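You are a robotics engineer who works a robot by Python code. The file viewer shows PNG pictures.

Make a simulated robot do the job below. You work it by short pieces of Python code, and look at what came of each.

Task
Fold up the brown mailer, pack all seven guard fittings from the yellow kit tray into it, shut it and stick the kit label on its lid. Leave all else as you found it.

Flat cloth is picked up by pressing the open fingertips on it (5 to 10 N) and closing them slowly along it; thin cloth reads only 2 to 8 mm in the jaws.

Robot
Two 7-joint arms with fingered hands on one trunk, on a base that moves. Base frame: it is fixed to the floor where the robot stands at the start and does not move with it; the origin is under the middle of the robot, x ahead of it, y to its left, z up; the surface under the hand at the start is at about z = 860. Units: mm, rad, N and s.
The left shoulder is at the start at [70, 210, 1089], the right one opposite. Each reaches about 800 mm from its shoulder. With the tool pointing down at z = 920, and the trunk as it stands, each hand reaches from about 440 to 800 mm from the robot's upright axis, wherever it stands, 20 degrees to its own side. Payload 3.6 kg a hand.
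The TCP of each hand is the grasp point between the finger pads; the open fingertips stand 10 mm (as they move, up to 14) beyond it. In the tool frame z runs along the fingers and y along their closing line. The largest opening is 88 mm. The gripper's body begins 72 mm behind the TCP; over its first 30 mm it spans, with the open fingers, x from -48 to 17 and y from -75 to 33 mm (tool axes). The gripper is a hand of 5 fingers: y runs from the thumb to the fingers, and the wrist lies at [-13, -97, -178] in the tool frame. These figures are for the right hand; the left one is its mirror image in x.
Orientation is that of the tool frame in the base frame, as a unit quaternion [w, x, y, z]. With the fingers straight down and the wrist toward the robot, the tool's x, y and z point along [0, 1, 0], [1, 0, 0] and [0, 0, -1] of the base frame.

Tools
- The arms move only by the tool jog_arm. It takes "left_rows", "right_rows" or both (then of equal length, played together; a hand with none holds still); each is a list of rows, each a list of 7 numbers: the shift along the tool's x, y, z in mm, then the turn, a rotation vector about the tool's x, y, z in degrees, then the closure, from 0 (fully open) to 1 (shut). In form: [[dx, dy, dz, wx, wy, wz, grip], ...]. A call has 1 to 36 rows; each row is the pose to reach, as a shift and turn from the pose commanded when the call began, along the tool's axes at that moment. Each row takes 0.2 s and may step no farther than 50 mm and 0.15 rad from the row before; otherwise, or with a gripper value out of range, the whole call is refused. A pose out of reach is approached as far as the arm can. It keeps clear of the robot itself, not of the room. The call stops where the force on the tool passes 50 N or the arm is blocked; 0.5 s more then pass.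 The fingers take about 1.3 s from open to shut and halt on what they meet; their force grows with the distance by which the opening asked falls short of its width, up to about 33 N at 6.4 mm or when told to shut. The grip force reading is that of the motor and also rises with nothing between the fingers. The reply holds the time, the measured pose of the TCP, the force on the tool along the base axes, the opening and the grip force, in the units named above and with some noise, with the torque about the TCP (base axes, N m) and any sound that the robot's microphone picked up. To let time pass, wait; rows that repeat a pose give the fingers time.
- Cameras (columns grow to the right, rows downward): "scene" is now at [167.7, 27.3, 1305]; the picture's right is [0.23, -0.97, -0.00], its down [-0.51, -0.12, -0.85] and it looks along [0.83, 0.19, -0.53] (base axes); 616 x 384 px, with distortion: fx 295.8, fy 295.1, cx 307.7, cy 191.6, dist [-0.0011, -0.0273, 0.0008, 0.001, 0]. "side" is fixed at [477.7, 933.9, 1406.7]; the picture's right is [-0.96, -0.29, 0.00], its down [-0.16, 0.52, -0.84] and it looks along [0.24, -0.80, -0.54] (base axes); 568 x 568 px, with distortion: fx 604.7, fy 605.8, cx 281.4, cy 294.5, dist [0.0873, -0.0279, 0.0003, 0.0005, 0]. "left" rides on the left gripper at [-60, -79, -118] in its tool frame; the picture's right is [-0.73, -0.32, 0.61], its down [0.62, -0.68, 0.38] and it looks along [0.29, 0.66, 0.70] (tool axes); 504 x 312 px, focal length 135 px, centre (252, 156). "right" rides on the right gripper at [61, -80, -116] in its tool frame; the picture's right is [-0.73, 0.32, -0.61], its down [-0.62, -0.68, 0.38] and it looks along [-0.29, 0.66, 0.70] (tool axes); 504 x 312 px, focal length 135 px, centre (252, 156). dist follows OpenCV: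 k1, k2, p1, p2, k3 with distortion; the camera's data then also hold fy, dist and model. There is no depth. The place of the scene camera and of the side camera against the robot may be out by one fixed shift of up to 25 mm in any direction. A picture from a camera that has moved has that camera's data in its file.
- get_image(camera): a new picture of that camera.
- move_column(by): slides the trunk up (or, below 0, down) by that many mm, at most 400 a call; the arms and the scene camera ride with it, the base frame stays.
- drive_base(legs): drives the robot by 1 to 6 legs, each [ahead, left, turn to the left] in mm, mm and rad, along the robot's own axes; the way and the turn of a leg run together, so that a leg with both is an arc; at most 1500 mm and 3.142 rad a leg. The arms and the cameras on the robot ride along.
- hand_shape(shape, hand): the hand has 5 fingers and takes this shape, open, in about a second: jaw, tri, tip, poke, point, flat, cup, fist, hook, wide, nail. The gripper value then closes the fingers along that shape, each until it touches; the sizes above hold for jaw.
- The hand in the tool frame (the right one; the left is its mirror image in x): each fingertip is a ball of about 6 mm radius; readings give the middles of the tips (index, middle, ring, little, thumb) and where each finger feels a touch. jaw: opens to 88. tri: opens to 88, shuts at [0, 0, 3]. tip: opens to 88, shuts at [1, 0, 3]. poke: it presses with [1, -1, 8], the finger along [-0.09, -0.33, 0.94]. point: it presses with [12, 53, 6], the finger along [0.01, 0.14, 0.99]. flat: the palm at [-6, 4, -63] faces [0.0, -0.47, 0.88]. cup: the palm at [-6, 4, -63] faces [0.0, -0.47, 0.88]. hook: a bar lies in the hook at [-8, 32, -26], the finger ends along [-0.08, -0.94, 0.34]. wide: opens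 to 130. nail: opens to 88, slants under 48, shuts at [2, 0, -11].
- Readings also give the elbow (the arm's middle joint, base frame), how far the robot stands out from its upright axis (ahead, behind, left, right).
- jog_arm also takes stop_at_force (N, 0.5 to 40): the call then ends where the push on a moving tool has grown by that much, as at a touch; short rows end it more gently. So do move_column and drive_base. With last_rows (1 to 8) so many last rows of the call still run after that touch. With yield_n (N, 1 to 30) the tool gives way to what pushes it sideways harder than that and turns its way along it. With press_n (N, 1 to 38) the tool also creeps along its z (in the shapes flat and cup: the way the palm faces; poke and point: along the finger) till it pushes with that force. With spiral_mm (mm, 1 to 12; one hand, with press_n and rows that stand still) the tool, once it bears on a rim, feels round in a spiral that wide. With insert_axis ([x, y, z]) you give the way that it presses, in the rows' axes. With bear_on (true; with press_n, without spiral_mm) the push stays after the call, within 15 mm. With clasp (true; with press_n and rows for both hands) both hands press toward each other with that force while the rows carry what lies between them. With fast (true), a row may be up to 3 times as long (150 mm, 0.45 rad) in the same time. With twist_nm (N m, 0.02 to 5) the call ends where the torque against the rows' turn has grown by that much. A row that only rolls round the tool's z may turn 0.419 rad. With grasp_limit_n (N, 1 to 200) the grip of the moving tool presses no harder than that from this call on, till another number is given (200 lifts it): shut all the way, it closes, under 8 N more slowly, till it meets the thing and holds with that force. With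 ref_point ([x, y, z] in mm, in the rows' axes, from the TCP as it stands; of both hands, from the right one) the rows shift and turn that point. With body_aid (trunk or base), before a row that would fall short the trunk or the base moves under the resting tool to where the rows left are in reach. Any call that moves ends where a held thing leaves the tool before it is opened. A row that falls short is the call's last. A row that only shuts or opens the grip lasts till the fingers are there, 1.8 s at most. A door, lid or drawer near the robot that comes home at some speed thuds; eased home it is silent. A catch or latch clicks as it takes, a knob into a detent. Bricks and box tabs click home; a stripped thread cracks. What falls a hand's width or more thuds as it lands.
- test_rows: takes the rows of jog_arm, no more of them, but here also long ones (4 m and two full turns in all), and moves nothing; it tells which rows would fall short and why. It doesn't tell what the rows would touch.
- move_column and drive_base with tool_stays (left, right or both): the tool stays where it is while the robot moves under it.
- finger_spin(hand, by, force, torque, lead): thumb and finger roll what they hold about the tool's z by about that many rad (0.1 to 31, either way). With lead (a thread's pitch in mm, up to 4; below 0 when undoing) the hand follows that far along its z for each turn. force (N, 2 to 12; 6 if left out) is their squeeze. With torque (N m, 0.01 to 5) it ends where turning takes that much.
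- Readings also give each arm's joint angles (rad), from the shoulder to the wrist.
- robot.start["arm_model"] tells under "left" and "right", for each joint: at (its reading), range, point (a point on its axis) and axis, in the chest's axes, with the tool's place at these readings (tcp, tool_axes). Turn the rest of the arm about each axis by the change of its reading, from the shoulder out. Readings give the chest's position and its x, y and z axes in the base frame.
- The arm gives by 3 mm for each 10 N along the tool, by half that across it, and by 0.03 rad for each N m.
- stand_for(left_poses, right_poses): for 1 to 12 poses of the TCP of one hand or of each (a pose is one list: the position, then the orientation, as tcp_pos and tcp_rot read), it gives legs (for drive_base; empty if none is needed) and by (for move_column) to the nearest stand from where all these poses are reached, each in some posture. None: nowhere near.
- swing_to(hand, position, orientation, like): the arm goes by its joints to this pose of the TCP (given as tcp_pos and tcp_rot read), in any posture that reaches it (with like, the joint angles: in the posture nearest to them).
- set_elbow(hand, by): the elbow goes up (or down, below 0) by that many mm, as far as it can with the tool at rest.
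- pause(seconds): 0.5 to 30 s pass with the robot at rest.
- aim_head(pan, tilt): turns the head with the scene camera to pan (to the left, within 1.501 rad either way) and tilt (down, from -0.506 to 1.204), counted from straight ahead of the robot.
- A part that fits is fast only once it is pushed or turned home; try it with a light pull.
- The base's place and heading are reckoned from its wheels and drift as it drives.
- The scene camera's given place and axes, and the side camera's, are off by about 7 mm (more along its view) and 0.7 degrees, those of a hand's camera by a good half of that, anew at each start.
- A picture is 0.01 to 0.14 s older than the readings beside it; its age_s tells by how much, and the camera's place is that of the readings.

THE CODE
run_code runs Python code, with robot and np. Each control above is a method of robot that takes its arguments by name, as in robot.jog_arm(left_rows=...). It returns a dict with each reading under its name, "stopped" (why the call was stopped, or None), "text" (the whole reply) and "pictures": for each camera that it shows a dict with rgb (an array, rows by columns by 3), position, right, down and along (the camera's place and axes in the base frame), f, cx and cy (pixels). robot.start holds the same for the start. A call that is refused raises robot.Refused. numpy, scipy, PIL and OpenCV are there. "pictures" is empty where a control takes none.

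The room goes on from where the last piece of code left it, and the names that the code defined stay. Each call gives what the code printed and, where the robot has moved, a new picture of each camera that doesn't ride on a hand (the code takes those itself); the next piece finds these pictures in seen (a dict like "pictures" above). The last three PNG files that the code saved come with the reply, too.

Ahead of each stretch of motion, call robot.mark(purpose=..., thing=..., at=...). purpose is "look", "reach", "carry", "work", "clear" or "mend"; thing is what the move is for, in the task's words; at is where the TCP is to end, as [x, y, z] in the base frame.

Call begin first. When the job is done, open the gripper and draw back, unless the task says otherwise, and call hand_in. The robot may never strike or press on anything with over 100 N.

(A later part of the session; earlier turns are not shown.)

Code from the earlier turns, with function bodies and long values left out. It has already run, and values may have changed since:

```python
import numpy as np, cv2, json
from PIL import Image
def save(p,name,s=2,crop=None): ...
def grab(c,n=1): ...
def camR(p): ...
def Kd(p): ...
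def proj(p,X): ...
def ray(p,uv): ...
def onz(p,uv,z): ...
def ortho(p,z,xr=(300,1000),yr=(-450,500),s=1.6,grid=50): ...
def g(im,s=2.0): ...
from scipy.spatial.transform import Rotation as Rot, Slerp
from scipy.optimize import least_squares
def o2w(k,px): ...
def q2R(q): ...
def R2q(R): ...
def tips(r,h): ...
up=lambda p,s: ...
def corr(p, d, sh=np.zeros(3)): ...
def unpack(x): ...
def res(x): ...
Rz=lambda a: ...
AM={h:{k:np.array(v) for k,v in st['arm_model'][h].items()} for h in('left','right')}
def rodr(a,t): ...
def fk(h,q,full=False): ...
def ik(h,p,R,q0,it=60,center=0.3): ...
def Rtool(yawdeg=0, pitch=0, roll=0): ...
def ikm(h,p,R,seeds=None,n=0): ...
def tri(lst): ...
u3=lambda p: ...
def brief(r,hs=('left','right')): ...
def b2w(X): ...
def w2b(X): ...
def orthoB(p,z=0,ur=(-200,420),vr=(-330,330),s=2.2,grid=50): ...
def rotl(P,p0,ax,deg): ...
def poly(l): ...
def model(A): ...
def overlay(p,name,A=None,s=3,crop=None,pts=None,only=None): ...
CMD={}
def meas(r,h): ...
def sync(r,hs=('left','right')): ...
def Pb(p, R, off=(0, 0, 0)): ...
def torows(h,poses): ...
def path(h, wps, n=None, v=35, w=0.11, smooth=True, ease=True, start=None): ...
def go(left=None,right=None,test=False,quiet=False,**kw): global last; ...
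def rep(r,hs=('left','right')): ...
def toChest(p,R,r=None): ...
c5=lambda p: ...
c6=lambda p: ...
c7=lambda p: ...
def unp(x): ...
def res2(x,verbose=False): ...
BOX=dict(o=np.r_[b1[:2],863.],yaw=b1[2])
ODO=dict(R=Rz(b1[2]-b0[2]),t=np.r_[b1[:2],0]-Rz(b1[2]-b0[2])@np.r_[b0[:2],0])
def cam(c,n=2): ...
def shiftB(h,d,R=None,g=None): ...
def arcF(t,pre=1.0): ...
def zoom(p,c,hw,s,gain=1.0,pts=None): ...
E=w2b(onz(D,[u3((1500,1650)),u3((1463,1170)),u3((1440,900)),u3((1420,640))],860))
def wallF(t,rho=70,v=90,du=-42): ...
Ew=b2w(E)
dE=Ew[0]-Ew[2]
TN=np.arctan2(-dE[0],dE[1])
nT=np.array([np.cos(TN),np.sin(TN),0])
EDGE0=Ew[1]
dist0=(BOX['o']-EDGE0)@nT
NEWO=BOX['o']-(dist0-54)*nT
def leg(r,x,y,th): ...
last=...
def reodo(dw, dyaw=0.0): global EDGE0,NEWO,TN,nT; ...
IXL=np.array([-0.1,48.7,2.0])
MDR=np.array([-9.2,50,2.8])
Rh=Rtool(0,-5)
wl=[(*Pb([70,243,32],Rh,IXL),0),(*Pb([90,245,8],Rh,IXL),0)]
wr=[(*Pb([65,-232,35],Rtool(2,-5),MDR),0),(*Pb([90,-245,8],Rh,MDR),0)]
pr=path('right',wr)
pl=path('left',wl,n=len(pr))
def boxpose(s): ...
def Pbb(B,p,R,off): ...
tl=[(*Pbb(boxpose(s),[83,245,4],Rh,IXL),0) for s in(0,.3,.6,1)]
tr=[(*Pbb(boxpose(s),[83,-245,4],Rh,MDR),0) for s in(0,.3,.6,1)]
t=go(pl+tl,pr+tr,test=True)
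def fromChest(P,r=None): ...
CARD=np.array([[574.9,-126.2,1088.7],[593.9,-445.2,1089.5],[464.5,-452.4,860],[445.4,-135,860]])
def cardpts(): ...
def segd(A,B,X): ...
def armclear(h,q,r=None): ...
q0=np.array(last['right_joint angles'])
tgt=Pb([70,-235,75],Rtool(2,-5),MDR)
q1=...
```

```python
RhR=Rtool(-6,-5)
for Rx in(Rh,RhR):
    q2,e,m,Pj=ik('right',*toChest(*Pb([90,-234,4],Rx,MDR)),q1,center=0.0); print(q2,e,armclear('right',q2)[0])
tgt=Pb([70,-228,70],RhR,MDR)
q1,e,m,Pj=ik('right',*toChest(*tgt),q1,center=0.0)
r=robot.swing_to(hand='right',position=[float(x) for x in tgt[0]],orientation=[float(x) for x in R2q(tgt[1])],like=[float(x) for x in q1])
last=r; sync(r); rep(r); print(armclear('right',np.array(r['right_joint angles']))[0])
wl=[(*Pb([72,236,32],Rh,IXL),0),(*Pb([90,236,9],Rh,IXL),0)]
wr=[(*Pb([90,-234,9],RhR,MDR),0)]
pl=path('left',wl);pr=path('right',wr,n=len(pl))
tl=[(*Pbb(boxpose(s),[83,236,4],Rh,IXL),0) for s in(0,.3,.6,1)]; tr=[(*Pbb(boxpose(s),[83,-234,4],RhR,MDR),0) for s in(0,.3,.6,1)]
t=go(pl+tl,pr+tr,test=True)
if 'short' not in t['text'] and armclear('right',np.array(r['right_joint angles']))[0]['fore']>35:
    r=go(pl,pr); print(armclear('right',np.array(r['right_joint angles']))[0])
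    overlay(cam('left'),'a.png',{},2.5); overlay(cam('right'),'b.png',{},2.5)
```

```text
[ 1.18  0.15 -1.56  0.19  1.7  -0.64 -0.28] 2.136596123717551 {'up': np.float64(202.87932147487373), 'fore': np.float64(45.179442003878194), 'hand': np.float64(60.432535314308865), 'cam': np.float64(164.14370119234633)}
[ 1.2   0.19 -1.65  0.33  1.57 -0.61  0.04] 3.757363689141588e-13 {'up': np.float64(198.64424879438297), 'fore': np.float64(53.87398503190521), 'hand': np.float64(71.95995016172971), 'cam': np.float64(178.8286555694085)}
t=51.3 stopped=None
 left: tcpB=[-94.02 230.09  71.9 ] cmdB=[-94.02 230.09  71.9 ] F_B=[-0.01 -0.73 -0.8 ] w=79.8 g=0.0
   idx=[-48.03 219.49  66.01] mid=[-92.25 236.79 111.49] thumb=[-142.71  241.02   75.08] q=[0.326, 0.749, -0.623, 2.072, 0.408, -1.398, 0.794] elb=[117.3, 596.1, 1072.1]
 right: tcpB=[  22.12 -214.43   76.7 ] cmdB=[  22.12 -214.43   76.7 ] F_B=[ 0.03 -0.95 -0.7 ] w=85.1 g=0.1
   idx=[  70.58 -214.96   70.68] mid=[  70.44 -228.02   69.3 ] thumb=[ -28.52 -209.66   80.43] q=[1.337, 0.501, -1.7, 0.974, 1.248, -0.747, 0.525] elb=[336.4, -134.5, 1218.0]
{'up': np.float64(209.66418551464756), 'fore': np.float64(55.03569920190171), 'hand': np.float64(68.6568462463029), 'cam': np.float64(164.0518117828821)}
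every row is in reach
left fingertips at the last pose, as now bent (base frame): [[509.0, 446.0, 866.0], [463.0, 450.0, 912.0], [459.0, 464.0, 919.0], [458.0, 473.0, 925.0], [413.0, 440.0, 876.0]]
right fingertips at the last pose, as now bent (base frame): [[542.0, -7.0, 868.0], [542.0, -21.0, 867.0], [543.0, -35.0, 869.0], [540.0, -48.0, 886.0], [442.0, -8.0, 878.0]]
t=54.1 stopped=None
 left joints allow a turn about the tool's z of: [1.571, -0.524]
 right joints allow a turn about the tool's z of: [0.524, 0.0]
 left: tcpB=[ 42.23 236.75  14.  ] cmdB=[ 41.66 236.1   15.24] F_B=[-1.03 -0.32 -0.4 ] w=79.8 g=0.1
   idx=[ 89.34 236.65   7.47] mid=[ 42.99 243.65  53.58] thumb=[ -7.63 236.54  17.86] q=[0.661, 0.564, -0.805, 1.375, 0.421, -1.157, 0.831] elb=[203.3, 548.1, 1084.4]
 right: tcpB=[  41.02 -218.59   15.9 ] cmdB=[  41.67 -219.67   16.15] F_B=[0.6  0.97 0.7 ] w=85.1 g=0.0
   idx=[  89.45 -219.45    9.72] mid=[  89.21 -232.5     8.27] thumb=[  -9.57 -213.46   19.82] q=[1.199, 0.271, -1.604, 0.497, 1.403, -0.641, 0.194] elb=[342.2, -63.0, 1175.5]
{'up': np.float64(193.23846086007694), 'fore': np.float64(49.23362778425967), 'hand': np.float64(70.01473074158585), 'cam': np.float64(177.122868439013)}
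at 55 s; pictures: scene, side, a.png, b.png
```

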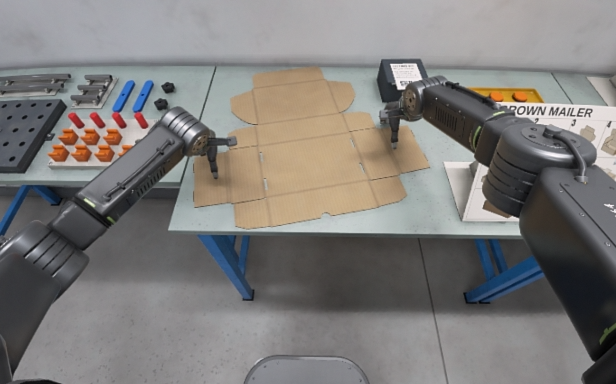

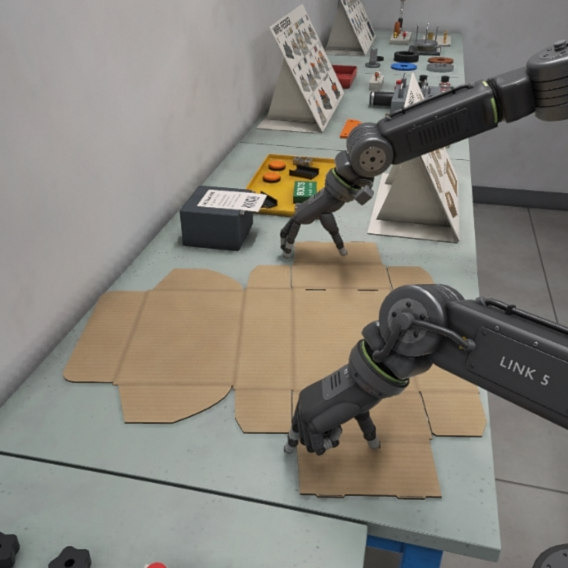

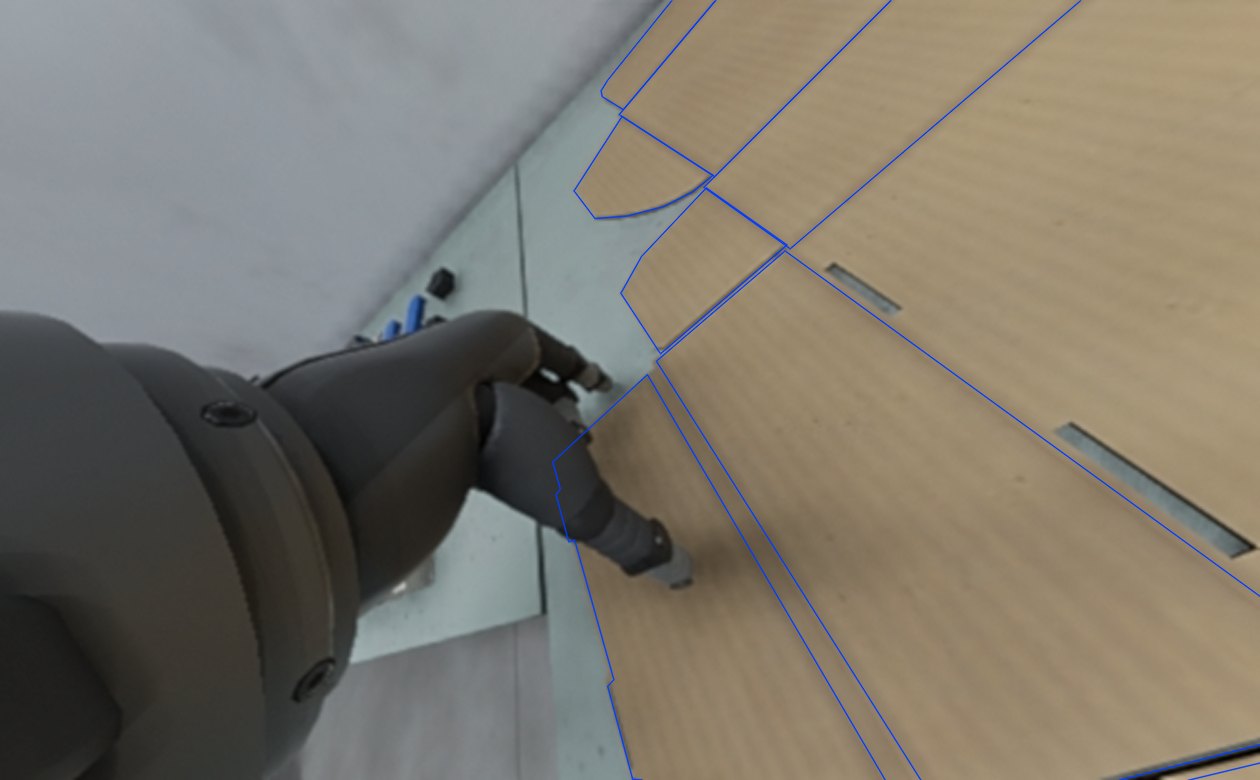

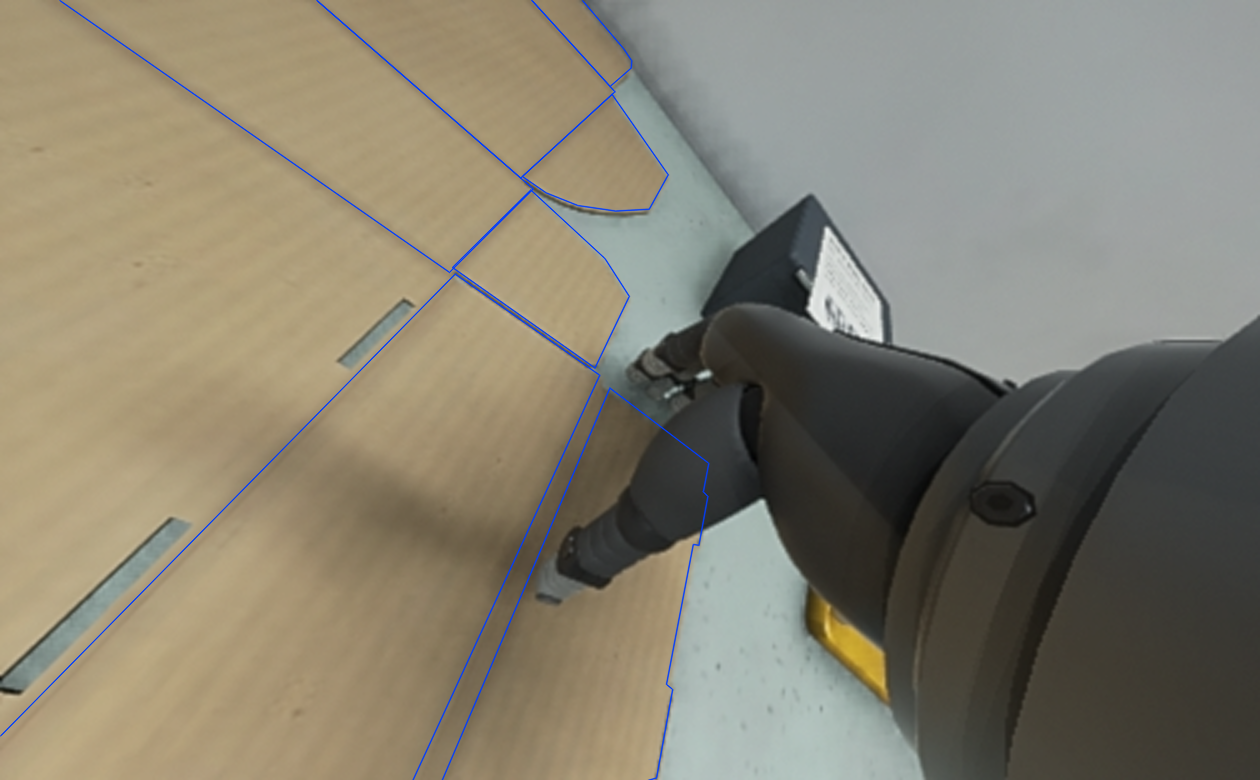

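```python
n=16
wt=np.ones(n); wt[:3]=[.25,.5,.8]; wt[-3:]=[.8,.5,.25]; ss=np.cumsum(wt)/wt.sum()
pl=[(*Pb([90,236,z],Rh,IXL),0) for z in(6,5,5)]+[(*Pb([86,236,5],Rh,IXL),0)]+[(*Pbb(boxpose(s),[84,236,5],Rh,IXL),0) for s in ss]
pr=[(*Pb([90,-234,z],RhR,MDR),0) for z in(6,5,5)]+[(*Pb([86,-234,5],RhR,MDR),0)]+[(*Pbb(boxpose(s),[84,-234,5],RhR,MDR),0) for s in ss]
robot.mark(purpose="work",thing="brown mailer, pull it over the table's edge",at=[float(x) for x in pl[-1][0]])
r=go(pl,pr,press_n=3)
BOXold=dict(BOX); BOX=dict(o=NEWO.copy(),yaw=TN); rep(r)
D=cam('side',3);S_=cam('scene',3)
overlay(D,'a.png',{},2.5); overlay(cam('left'),'b.png',{},2.5); overlay(cam('right'),'c.png',{},2.5)
```

```text
t=59.5 stopped=None
 left_touch: [[-2.4, 46.5, 7.7], -, -, -, -]
 right_touch: [-, [-9.7, 51.2, 8.8], -, -, -]
 left joints allow a turn about the tool's z of: [1.92, -0.349]
 right joints allow a turn about the tool's z of: [1.92, -0.698]
 left: tcpB=[-53.39 253.07   9.  ] cmdB=[-53.5  253.02   8.16] F_B=[0.53 0.37 2.8 ] w=75.6 g=0.0
   idx=[-13.3  243.24   2.18] mid=[-51.24 259.54  48.61] thumb=[-102.07  263.84   12.74] q=[0.433, 0.794, -0.799, 1.782, 0.457, -1.119, 0.798] elb=[131.1, 605.7, 1086.8]
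 right: tcpB=[-154.57 -188.71   14.  ] cmdB=[-154.57 -188.71   14.  ] F_B=[0.11 0.38 2.  ] w=85.8 g=0.1
   idx=[-105.63 -200.62    7.91] mid=[-110.6  -212.87    6.48] thumb=[-202.82 -172.61   17.84] q=[1.082, 0.901, -1.676, 1.796, 0.541, -0.995, 1.388] elb=[254.3, -235.9, 1185.0]
t=59.5 stopped=None
 left_touch: [[-2.4, 46.5, 7.7], -, -, -, -]
 right_touch: [-, [-9.7, 51.2, 8.8], -, -, -]
 left joints allow a turn about the tool's z of: [1.92, -0.349]
 right joints allow a turn about the tool's z of: [1.92, -0.698]
 left: tcpB=[ 34.27 235.12   9.  ] cmdB=[ 34.17 235.05   8.16] F_B=[0.43 0.47 2.8 ] w=75.6 g=0.0
   idx=[ 75.54 234.35   2.18] mid=[ 34.94 241.91  48.61] thumb=[-15.59 234.92  12.74] q=[0.433, 0.794, -0.799, 1.782, 0.457, -1.119, 0.798] elb=[131.1, 605.7, 1086.8]
 right: tcpB=[  32.77 -218.1    14.  ] cmdB=[  32.77 -218.1    14.  ] F_B=[0.03 0.4  2.  ] w=85.8 g=0.1
   idx=[  83.13 -218.94    7.91] mid=[  80.98 -231.99    6.48] thumb=[ -17.84 -213.01   17.84] q=[1.082, 0.901, -1.676, 1.796, 0.541, -0.995, 1.388] elb=[254.3, -235.9, 1185.0]
at 62 s; pictures: scene, side, a.png, b.png, c.png
```

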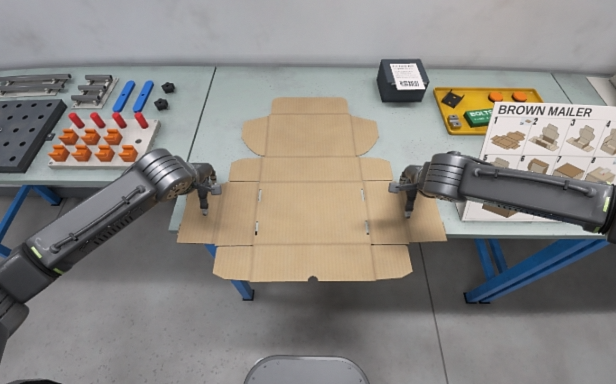

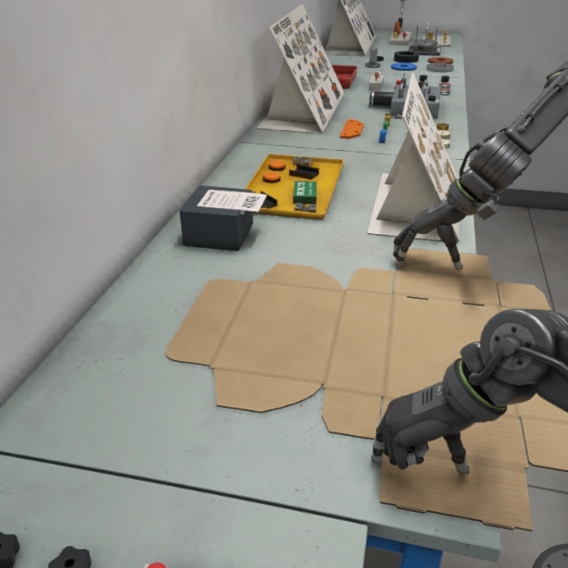

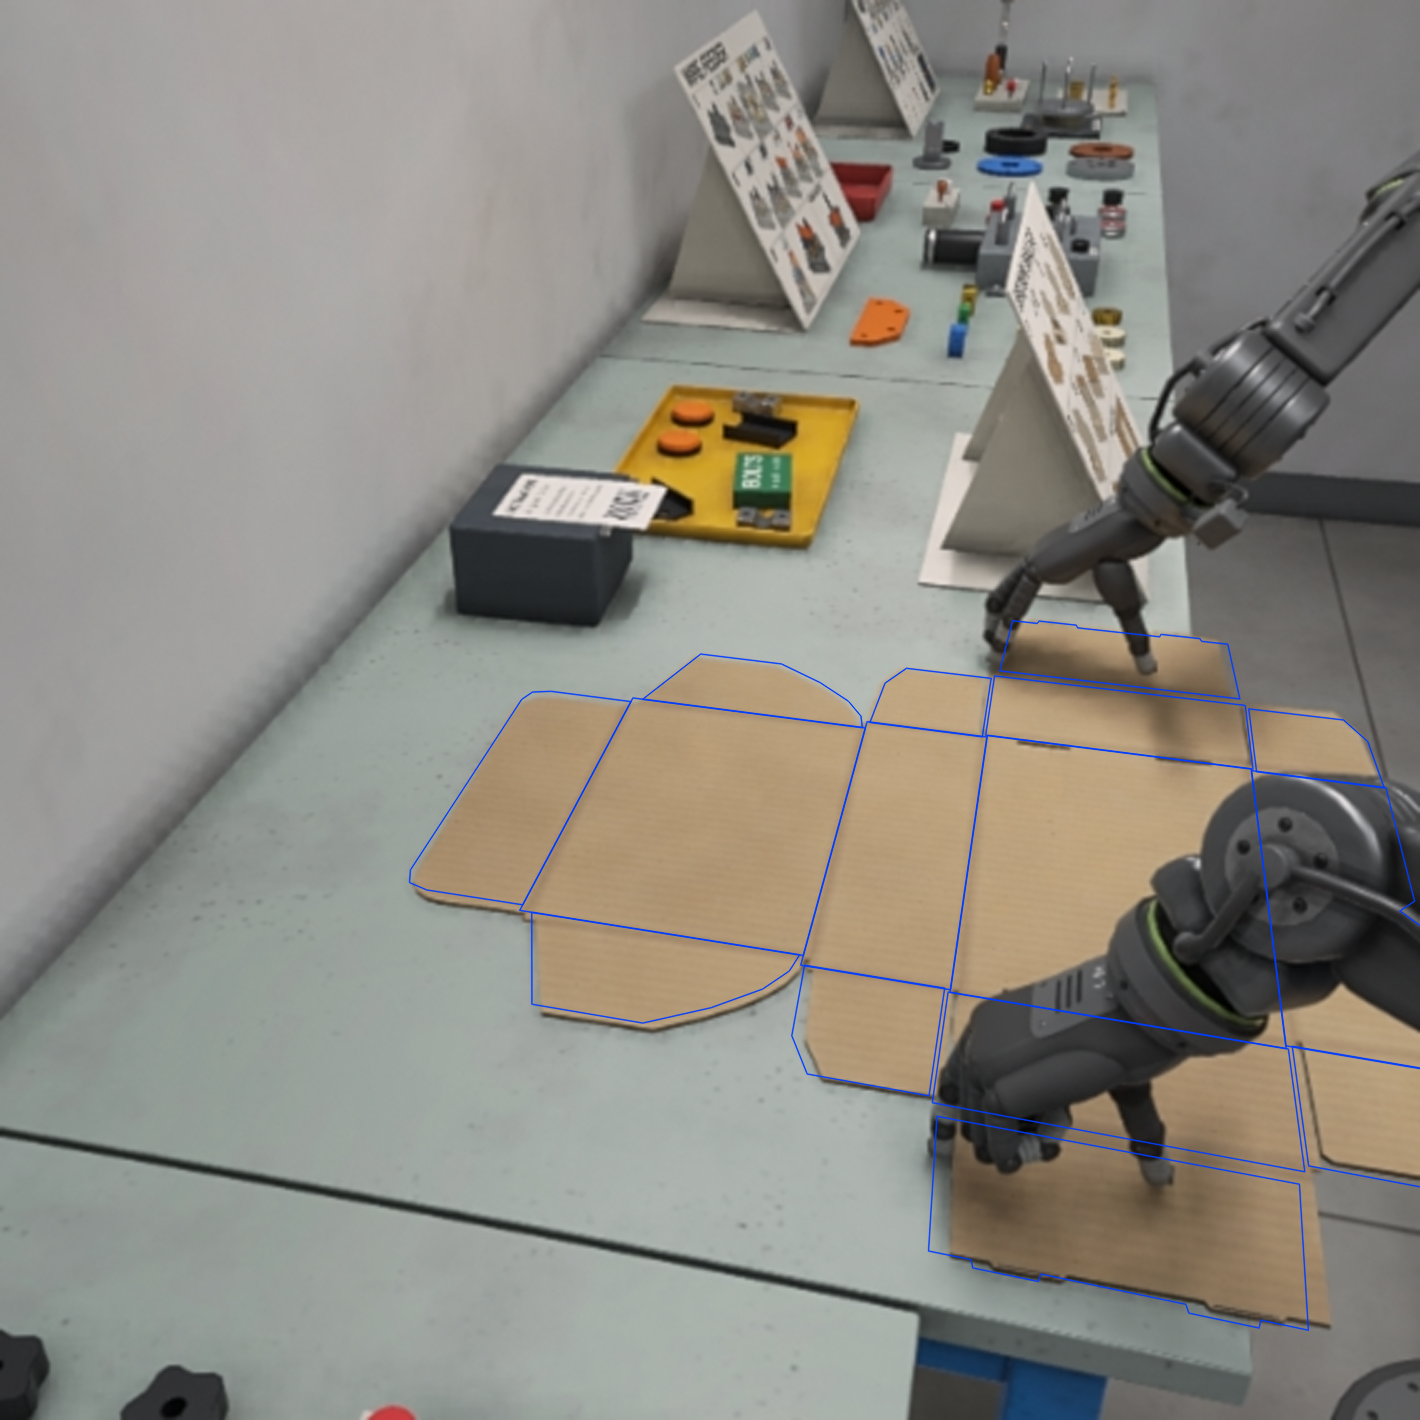

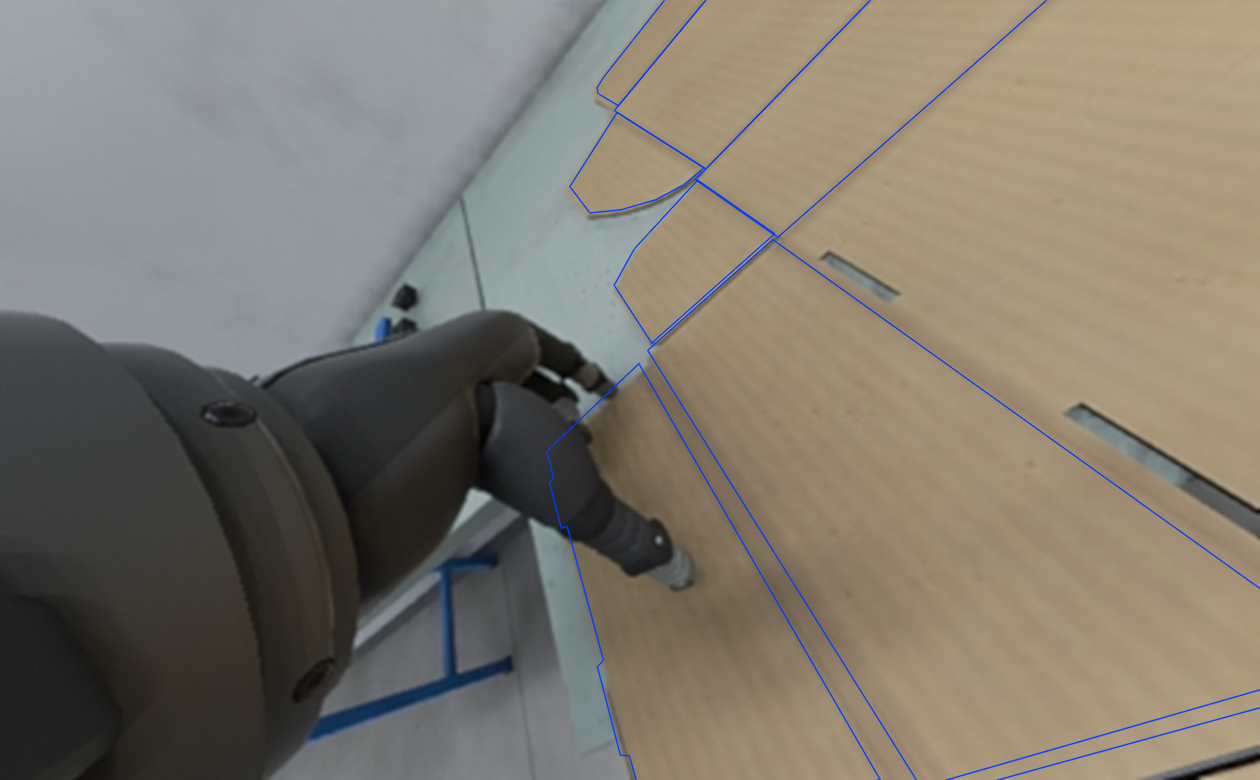

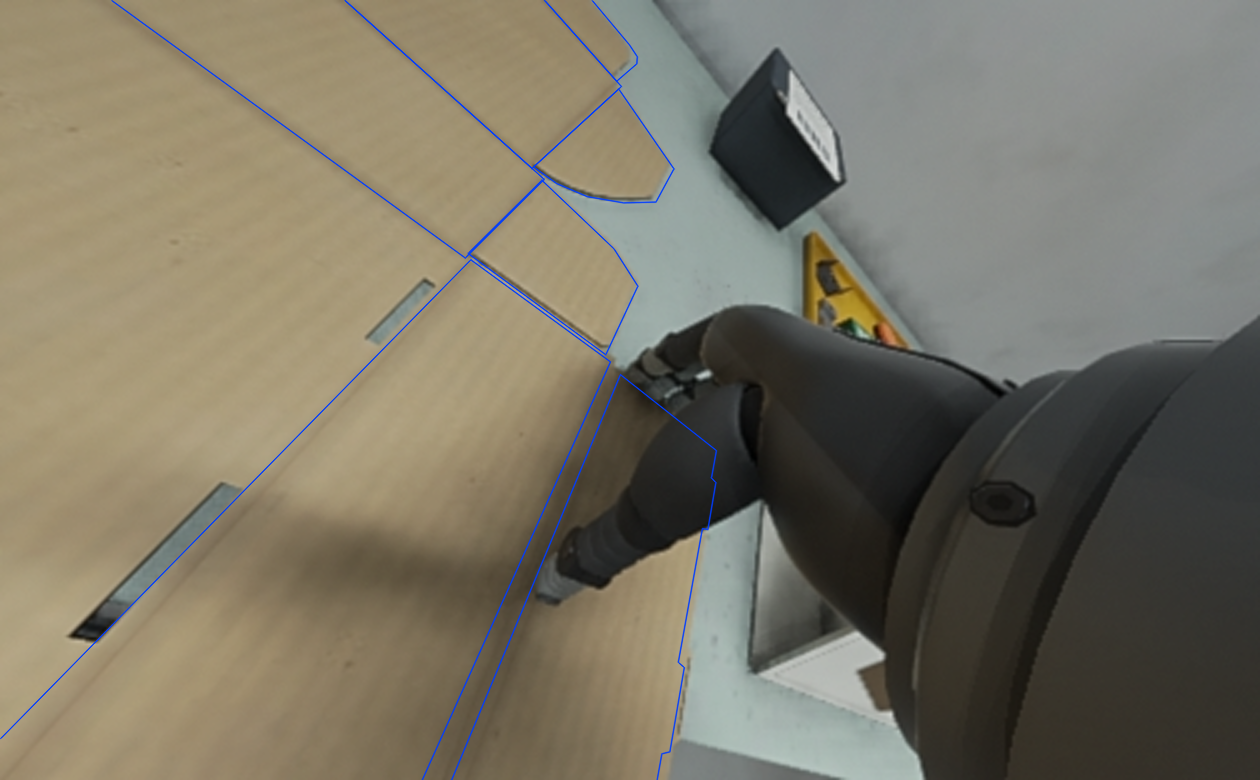

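```python
from scipy.ndimage import map_coordinates
def brown(p):
    a=p['rgb'].astype(float); s=a.sum(2)+30
    return (a[...,0]-a[...,2])/s*3   # board about 0.4, table and hands about 0
def fit(ps,A,free=('x','y','yaw'),panels=None,rng=(8,4,2.5),verbose=True,apply=True):
    global BOX
    A=dict(A); B0=dict(BOX); Bs=[brown(p) for p in ps]
    x=np.array([0. if k in('x','y','yaw') else A.get(k,0.) for k in free])
    def build(x):
        d=dict(zip(free,x)); AA={**A,**{k:v for k,v in d.items() if k not in('x','y','yaw')}}
        yw=B0['yaw']+np.radians(d.get('yaw',0)); o=B0['o']+Rz(B0['yaw'])@[d.get('x',0),d.get('y',0),0]
        M=model(AA); P_=[];T_=[];C_=[]
        for k,Pn in M.items():
            if k=='base' or (panels and k not in panels): continue
            M0=model0[k]
            for i in range(len(Pn)):
                j=(i+1)%len(Pn); n=int(np.linalg.norm(M0[i]-M0[j])//9)
                for s in (np.arange(n)+.5)/max(n,1): P_.append(Pn[i]*(1-s)+Pn[j]*s);T_.append(Pn[j]-Pn[i]);C_.append(Pn.mean(0))
        f=lambda X:np.array(X)@Rz(yw).T
        return f(P_)+o,f(T_),f(C_)+o,AA,o,yw
    for rg in rng:
        P_,T_,C_,*_=build(x); Ms=[]
        for p,Bm in zip(ps,Bs):
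            uv=proj(p,P_); t=proj(p,P_+T_/np.linalg.norm(T_,axis=1,keepdims=True))-uv; nn=np.c_[-t[:,1],t[:,0]]; nn/=np.linalg.norm(nn,axis=1,keepdims=True)
            nn*=np.sign(((uv-proj(p,P_+(C_-P_)*0.02))*nn).sum(1))[:,None]
            ds=np.arange(-rg-2,rg+2.01,.25); H_,W_=Bm.shape; idx=[];tg=[]
            for i in range(len(uv)):
                if not(np.isfinite(nn[i]).all() and rg+3<uv[i,0]<W_-rg-4 and rg+3<uv[i,1]<H_-rg-4): continue
                q=uv[i]+ds[:,None]*nn[i]; b=map_coordinates(Bm,[q[:,1],q[:,0]],order=1); lum=map_coordinates(p['rgb'][...,1].astype(float),[q[:,1],q[:,0]],order=1)
                if b[:4].mean()<.25 or b[-4:].mean()>.12 or lum[-4:].mean()<75: continue
                th=(b[:4].mean()+b[-4:].mean())/2; k=np.argmax(b<th)
                if k==0: continue
                idx.append(i); tg.append(uv[i]+nn[i]*(ds[k-1]+.25*(b[k-1]-th)/(b[k-1]-b[k])))
            Ms.append((np.array(idx,int),np.array(tg).reshape(-1,2),nn))
        def rs(x_):
            P_=build(x_)[0]; return np.concatenate([((proj(p,P_[i])-tg)*nn[i]).sum(1) for p,(i,tg,nn) in zip(ps,Ms)]+[(x_-x)*0.02])
        s=least_squares(rs,x,loss='cauchy',f_scale=0.7,diff_step=None); x=s.x
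    _,_,_,AA,o,yw=build(x)
    if verbose: print('fit',dict(zip(free,x.round(1).tolist())),'n',[len(m[0]) for m in Ms],'mad',np.median(np.abs(s.fun)).round(2))
    if apply: BOX=dict(o=o,yaw=yw)
    return AA
model0=model({})
L=cam('left');R_=cam('right')
for ps in([D],[S_],[L,R_]): fit(ps,{},apply=False)
fit([D,S_,L,R_],{})
Image.fromarray(orthoB(S_,0,(-200,420),(-330,330),2)).save('a.png')
print(w2b(EDGE0+Rz(TN)@[0,-300,0]),w2b(EDGE0+Rz(TN)@[0,200,0]),BOX)
```

```text
fit {'x': -1.5, 'y': -1.4, 'yaw': 1.5} n [189] mad 0.27
fit {'x': -2.4, 'y': -0.4, 'yaw': 1.2} n [172] mad 0.19
fit {'x': -1.2, 'y': 0.1, 'yaw': 0.9} n [64, 64] mad 0.43
fit {'x': -1.7, 'y': -1.3, 'yaw': 1.4} n [189, 166, 64, 60] mad 0.29
[ -57.62 -221.68   -3.  ] [-45.57 278.18  -3.  ] {'o': array([442.73, 204.09, 863.  ]), 'yaw': np.float64(0.09123513851996733)}
at 64 s; pictures: a.png
```

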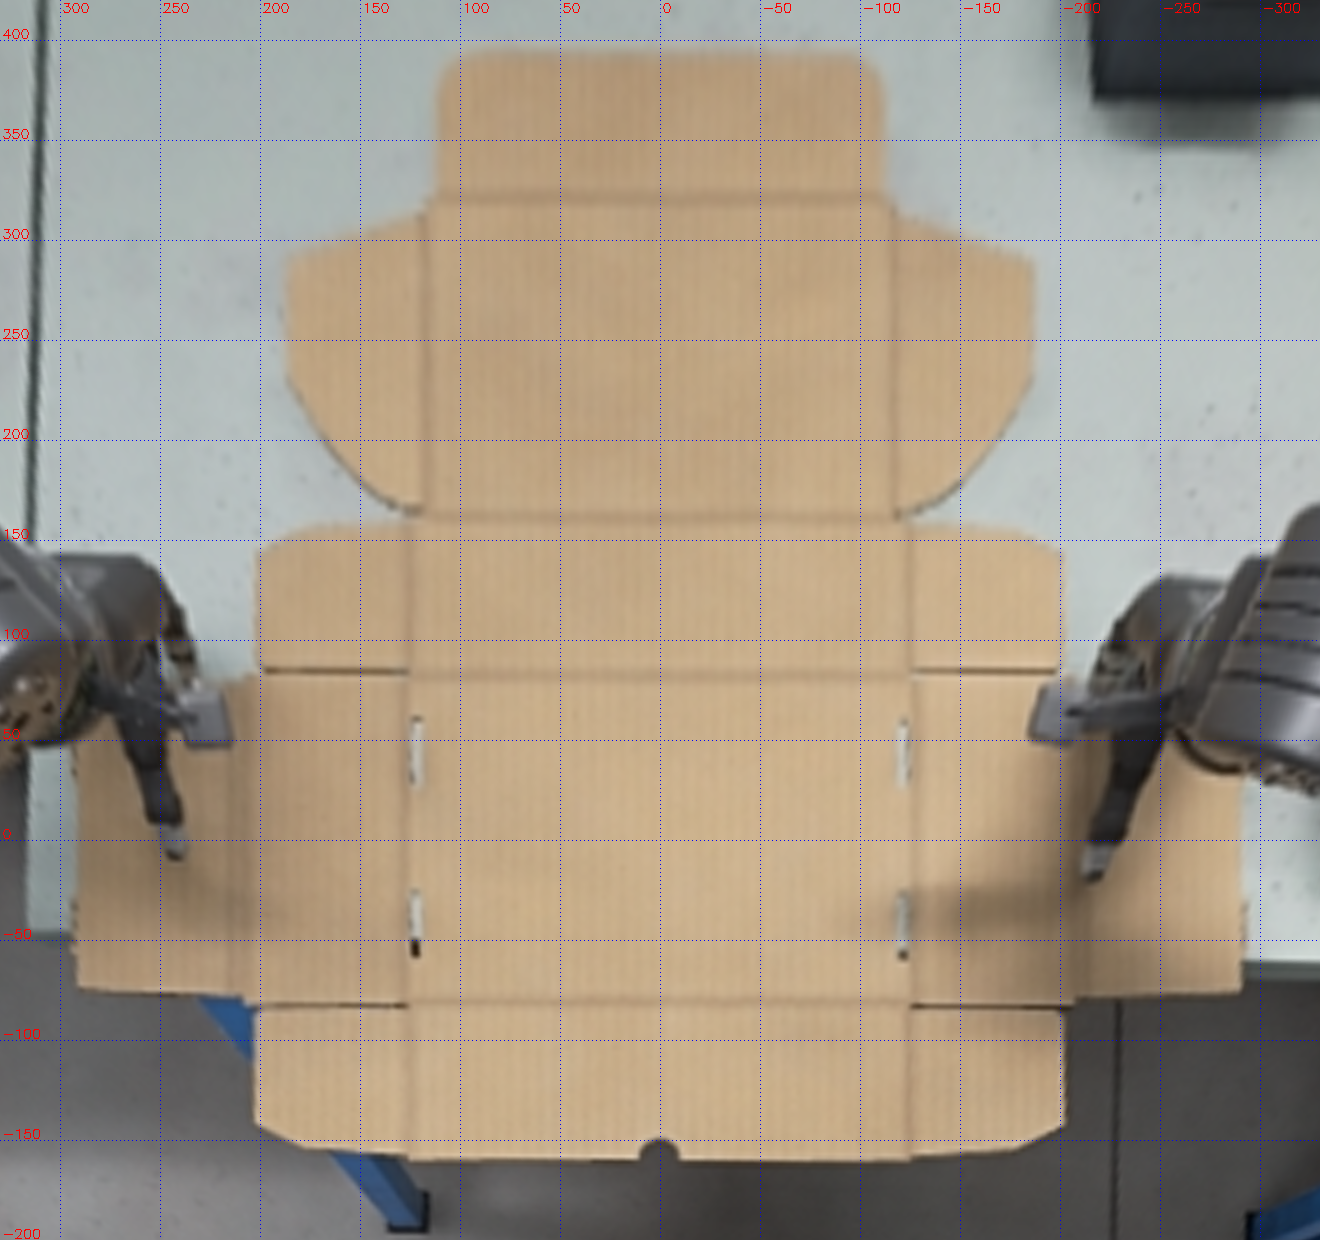

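```python
def Rpalm(psi,el):
    a,e=np.radians([psi,el]); z=np.array([np.cos(a)*np.cos(e),np.sin(a)*np.cos(e),np.sin(e)]); y=np.array([np.cos(a)*np.sin(e),np.sin(a)*np.sin(e),-np.cos(e)])
    return np.c_[np.cross(y,z),y,z]
MDL=np.array([9.2,50.1,3.3])
def backpose(th):
    s=np.clip((th-15)/85,0,1); Rp=rodr(np.array([0,-1.,0]),np.radians(th))
    p=Rp@np.array([128-18*s,106,-9.3])+[82,0,0]
    return Pb(p,Rp@Rpalm(-68-32*s,15+5*s),MDL)
def ikpath(h,poses,q0,show=True,center=0.15):
    q=np.array(q0,float); out=[]
    for p in poses:
        q,e,m,Pj=ik(h,*toChest(p[0],p[1]),q,it=25,center=center); out.append(q)
        if show: print(q,round(e,1),round(m,2),'elb',w2b(fromChest(Pj[3])).round(),'wr',w2b(fromChest(Pj[5])).round())
    return out
pre=Pb([175,215,32],Rpalm(-68,15),MDL); ins=Pb([210,106,26],Rpalm(-68,15),MDL)
rs=np.random.RandomState(2);lo,hi=AM['left']['range'].T
for i in range(10):
    q,e,m,Pj=ik('left',*toChest(*ins),lo+(hi-lo)*rs.uniform(.15,.85,7),center=0.1)
    print(q,round(e,1),round(m,2))
print(last['left_joint angles'])
```

```text
[ 1.01  0.19 -0.99  0.11 -0.73  1.14 -1.96] 9.2 0.07
[ 0.99  0.17 -0.55  0.11 -1.18  1.16 -1.95] 10.4 0.07
[-1.14  2.56  0.24  1.19  1.42  0.88  2.99] 573.4 0.01
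[ 0.61  0.26 -0.28  0.83  1.6  -1.1  -2.99] 571.7 0.01
[ 0.89  0.08  0.41  0.33  0.98 -1.27  1.29] 9.1 0.14
[ 1.02  0.15 -0.32  0.04 -1.4   1.18 -1.98] 10.8 0.01
[ 1.02  0.15 -0.31  0.04 -1.41  1.18 -1.98] 10.8 0.01
[ 1.12  0.33 -1.99  0.39  0.28  0.98 -2.06] 10.9 0.36
[ 0.89  0.03  0.7   0.39  0.69 -1.33  1.28] 10.5 0.09
[ 0.86  0.22 -0.36  0.39 -1.4   1.14 -1.79] 10.7 0.28
[0.433, 0.794, -0.799, 1.782, 0.457, -1.119, 0.798]
at 64 s; pictures: none, as the robot has not moved
```

```python
import copy
real=last
def fake(dz=0,dx=0):
    f=dict(real); c=np.array(real['chest position'])+[0,0,dz]+dx*np.array(real['chest axes'][0]); f['chest position']=c; return f
last=fake(-90)
wl=[(*Pb([60,250,70],Rtool(-20,25)),0),(*Pb([120,260,110],(Slerp([0,1],Rot.from_matrix([Rtool(-20,25),Rpalm(-68,15)]))(0.5)).as_matrix()),0),(*pre,0),(*ins,0)]
pl=path('left',wl,w=0.3,v=60,ease=False)
qs=ikpath('left',pl+[backpose(t) for t in range(15,121,15)],real['left_joint angles'])
last=real
```

```text
[ 0.49  1.04 -0.73  2.07  0.56 -1.02  0.79] 0.0 0.4 elb [-286.  477.  194.] wr [-69. 280. 203.]
[ 0.37  1.16 -0.67  2.1   0.45 -0.65  0.79] 0.0 0.41 elb [-313.  497.  214.] wr [-87. 313. 194.]
[ 0.45  1.17 -0.67  2.04  0.69 -0.66  0.81] 0.0 0.47 elb [-304.  498.  223.] wr [-67. 327. 212.]
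[ 0.57  1.14 -0.7   1.94  0.97 -0.75  0.84] 0.0 0.57 elb [-289.  495.  227.] wr [-40. 342. 232.]
[ 0.66  1.11 -0.72  1.81  1.21 -0.83  0.89] 0.0 0.58 elb [-273.  489.  229.] wr [-11. 358. 244.]
[ 0.75  1.06 -0.74  1.67  1.41 -0.9   0.95] 0.0 0.51 elb [-257.  481.  229.] wr [ 15. 375. 248.]
[ 0.81  1.02 -0.78  1.53  1.59 -0.96  1.03] 0.0 0.45 elb [-242.  472.  229.] wr [ 39. 391. 242.]
[ 0.86  0.97 -0.83  1.39  1.75 -1.    1.12] 0.0 0.41 elb [-229.  463.  226.] wr [ 58. 405. 228.]
[ 0.87  0.92 -0.85  1.25  1.91 -1.04  1.21] 0.0 0.38 elb [-218.  452.  220.] wr [ 72. 415. 205.]
[ 0.87  0.86 -0.86  1.13  2.04 -1.06  1.32] 0.0 0.35 elb [-209.  439.  211.] wr [ 81. 420. 178.]
[ 0.85  0.79 -0.84  1.02  2.15 -1.09  1.45] 0.0 0.33 elb [-201.  424.  198.] wr [ 87. 419. 151.]
[ 0.82  0.72 -0.79  0.94  2.22 -1.1   1.6 ] 0.0 0.32 elb [-195.  407.  185.] wr [ 92. 411. 127.]
[ 0.85  0.62 -0.79  0.9   2.16 -1.05  1.63] 0.0 0.36 elb [-178.  382.  180.] wr [109. 371. 124.]
[ 0.89  0.48 -0.81  0.86  2.07 -0.97  1.69] 0.0 0.45 elb [-158.  342.  175.] wr [127. 302. 121.]
[ 0.75  0.48 -0.67  0.96  2.06 -0.88  1.41] 0.0 0.53 elb [-182.  345.  146.] wr [103. 302.  94.]
[ 0.68  0.49 -0.55  1.05  2.07 -0.95  1.14] 0.0 0.47 elb [-194.  350.  136.] wr [ 94. 311. 102.]
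[ 0.62  0.51 -0.48  1.15  2.08 -1.    0.9 ] 0.0 0.42 elb [-208.  358.  128.] wr [ 81. 317. 111.]
[ 0.56  0.54 -0.43  1.28  2.08 -1.02  0.67] 0.0 0.39 elb [-225.  370.  122.] wr [ 64. 322. 121.]
[ 0.48  0.59 -0.39  1.42  2.08 -1.02  0.45] 0.0 0.4 elb [-245.  383.  117.] wr [ 41. 324. 129.]
[ 0.37  0.63 -0.35  1.57  2.05 -0.98  0.22] 0.0 0.43 elb [-270.  397.  111.] wr [ 13. 325. 133.]
[ 0.24  0.64 -0.28  1.69  2.03 -0.93 -0.04] 0.0 0.48 elb [-301.  401.  100.] wr [-20. 324. 123.]
[ 0.1   0.58 -0.19  1.72  2.08 -0.96 -0.4 ] 0.0 0.46 elb [-334.  388.   81.] wr [-48. 324.  92.]
at 64 s; pictures: none, as the robot has not moved
```

```python
def Rmix(A,B,s): return Slerp([0,1],Rot.from_matrix([A,B]))(s).as_matrix()
FR_=np.array([-2,24,3.6])  # between right index and middle tips at closure 0.6
Rpre=Rpalm(-68,15); R0_=Rz(-BOX['yaw'])@CMD['left'][1]
wl=[(*Pb([38,250,45],Rmix(R0_,Rpre,0.08)),0),(*Pb([95,265,135],Rmix(R0_,Rpre,0.5)),0),(*Pb([168,222,128],Rpre,MDL),0)]
wr=[(*Pb([25,-205,55],Rtool(-3,-3)),0.1),(*Pb([-80,-10,120],Rtool(8,0),FR_),0.6)]
pl=path('left',wl,w=0.13);pr=path('right',wr,n=len(pl)); print(len(pl))
robot.mark(purpose="reach",thing="brown mailer, back wall",at=[float(x) for x in ins[0]])
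t=go(pl,pr,test=True)
if 'short' not in t['text']:
    r=go(pl,pr)
    r=robot.hand_shape(shape='jaw',hand='left')
    r=robot.move_column(by=-90); last=r; sync(r); rep(r)
```

```text
21
every row is in reach
left fingertips at the last pose, as now bent (base frame): [[599.0, 447.0, 999.0], [568.0, 491.0, 1032.0], [552.0, 491.0, 1033.0], [542.0, 493.0, 1032.0], [587.0, 471.0, 1087.0]]
right fingertips at the last pose, as now bent (base frame): [[389.0, 199.0, 982.0], [392.0, 185.0, 981.0], [396.0, 172.0, 983.0], [396.0, 158.0, 1000.0], [292.0, 171.0, 983.0]]
t=69.5 stopped=None
 left joints allow a turn about the tool's z of: [2.269, -0.349]
 right joints allow a turn about the tool's z of: [1.047, -1.222]
 left: tcpB=[172.44 242.01 175.7 ] cmdB=[170.48 240.42 175.54] F_B=[ 0.05  0.5  -0.7 ] w=82.9 g=0.0
   idx=[177.4  227.96 127.92] mid=[151.42 275.41 168.11] thumb=[168.2  253.74 224.12] q=[0.789, 0.756, -0.738, 1.004, 2.192, -1.107, 1.646] elb=[203.0, 601.3, 1136.0]
 right: tcpB=[-101.63  -11.88  121.  ] cmdB=[-104.04  -11.36  123.6 ] F_B=[-0.04  0.61 -0.7 ] w=33.9 g=0.1
   idx=[-78.41  -3.93 117.08] mid=[-77.25 -18.2  116.66] thumb=[-125.24  -14.93  119.13] q=[1.614, 0.368, -2.112, 2.339, 0.592, -1.419, 2.044] elb=[357.4, -98.8, 1283.8]
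t=72.1 stopped=None
 left: tcpB=[171.88 241.45  87.1 ] cmdB=[171.88 241.45  87.1 ] F_B=[-0.37 -0.77  0.4 ] w=81.7 g=0.2
   idx=[181.57 229.58  40.16] mid=[169.71 223.15  38.99] thumb=[167.75 253.19 135.53] q=[0.785, 0.752, -0.73, 1.005, 2.183, -1.108, 1.648] elb=[202.6, 600.1, 1046.6]
 right: tcpB=[-101.46  -12.2    31.  ] cmdB=[-101.46  -12.2    31.  ] F_B=[-0.27  0.33 -0.4 ] w=33.9 g=0.0
   idx=[-78.23  -4.24  27.08] mid=[-77.08 -18.52  26.66] thumb=[-125.07  -15.24   29.13] q=[1.625, 0.361, -2.126, 2.337, 0.592, -1.41, 2.056] elb=[357.1, -94.8, 1199.5]
at 72 s; pictures: scene, side
```

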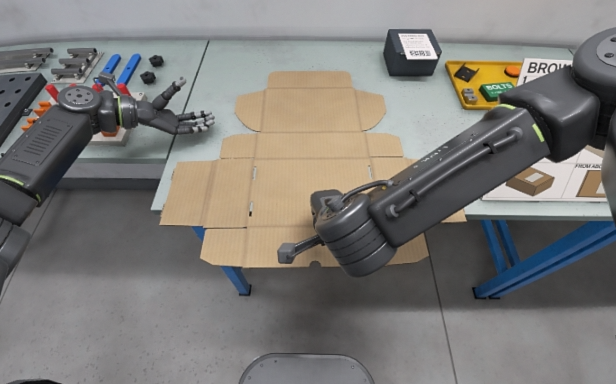

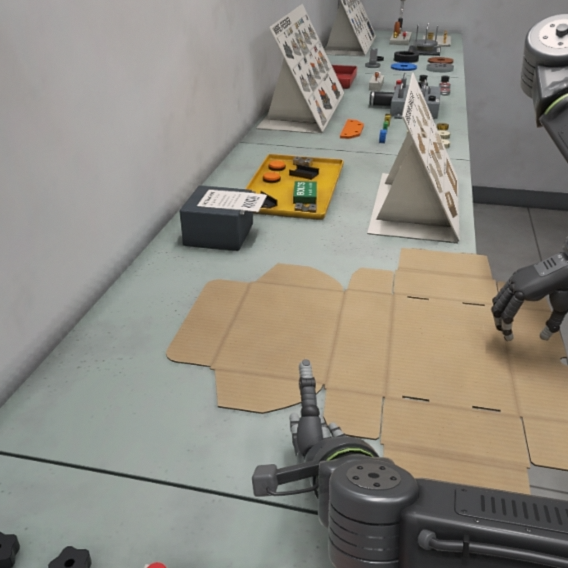

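```python
Rs=Rtool(8,0)
robot.mark(purpose="work",thing="brown mailer, tip its rear up over the table's edge",at=[float(x) for x in Pb([-79,-10,0],Rs,FR_)[0]])
pr=[(*Pb([-79,-10,z],Rs,FR_),0.6) for z in(22,15,10,7,5,3,1.5,0,0,0,0)]
r=go(None,pr)
D=cam('side',3);L=cam('left',3)
def tilted(A,tilt,pivot=-52):
    return {k:rotl(P_,np.array([pivot,0,-3]),[0,-1,0],tilt) for k,P_ in model(A).items()}
overlay(D,'a.png',None,3,(130,200,568,568)); overlay(L,'b.png',None,2.5)
for tl_ in(0,5,10,15): print(tl_,proj(D,b2w(tilted({},tl_)['dL'][5])),proj(D,b2w(tilted({},tl_)['eBR'][3])))
```

```text
t=74.5 stopped=None
 left_mean force: [-0.21, -0.13, -0.27]
 right_mean force: [0.0, 1.52, 4.95]
 right_touch: [[6.6, 26.3, 9.4], [-11.9, 22.3, 10.7], -, -, -]
 right joints allow a turn about the tool's z of: [1.047, -5.411]
 right: tcpB=[-102.51  -10.49    5.  ] cmdB=[-103.04  -11.36    3.6 ] F_B=[-0.92  0.89  6.1 ] w=34.8 g=0.1
   idx=[-80.23  -2.47   2.33] mid=[-78.07 -15.09   1.68] thumb=[-126.5   -13.59    1.79] q=[1.669, 0.279, -2.253, 2.297, 0.545, -1.333, 2.171] elb=[360.7, -71.0, 1209.0]
0 [215.59 405.  ] [351.91 273.3 ]
5 [215.59 387.34] [353.26 264.29]
10 [217.62 369.39] [355.55 255.29]
15 [221.82 351.24] [358.81 246.34]
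at 75 s; pictures: scene, side, a.png, b.png
```

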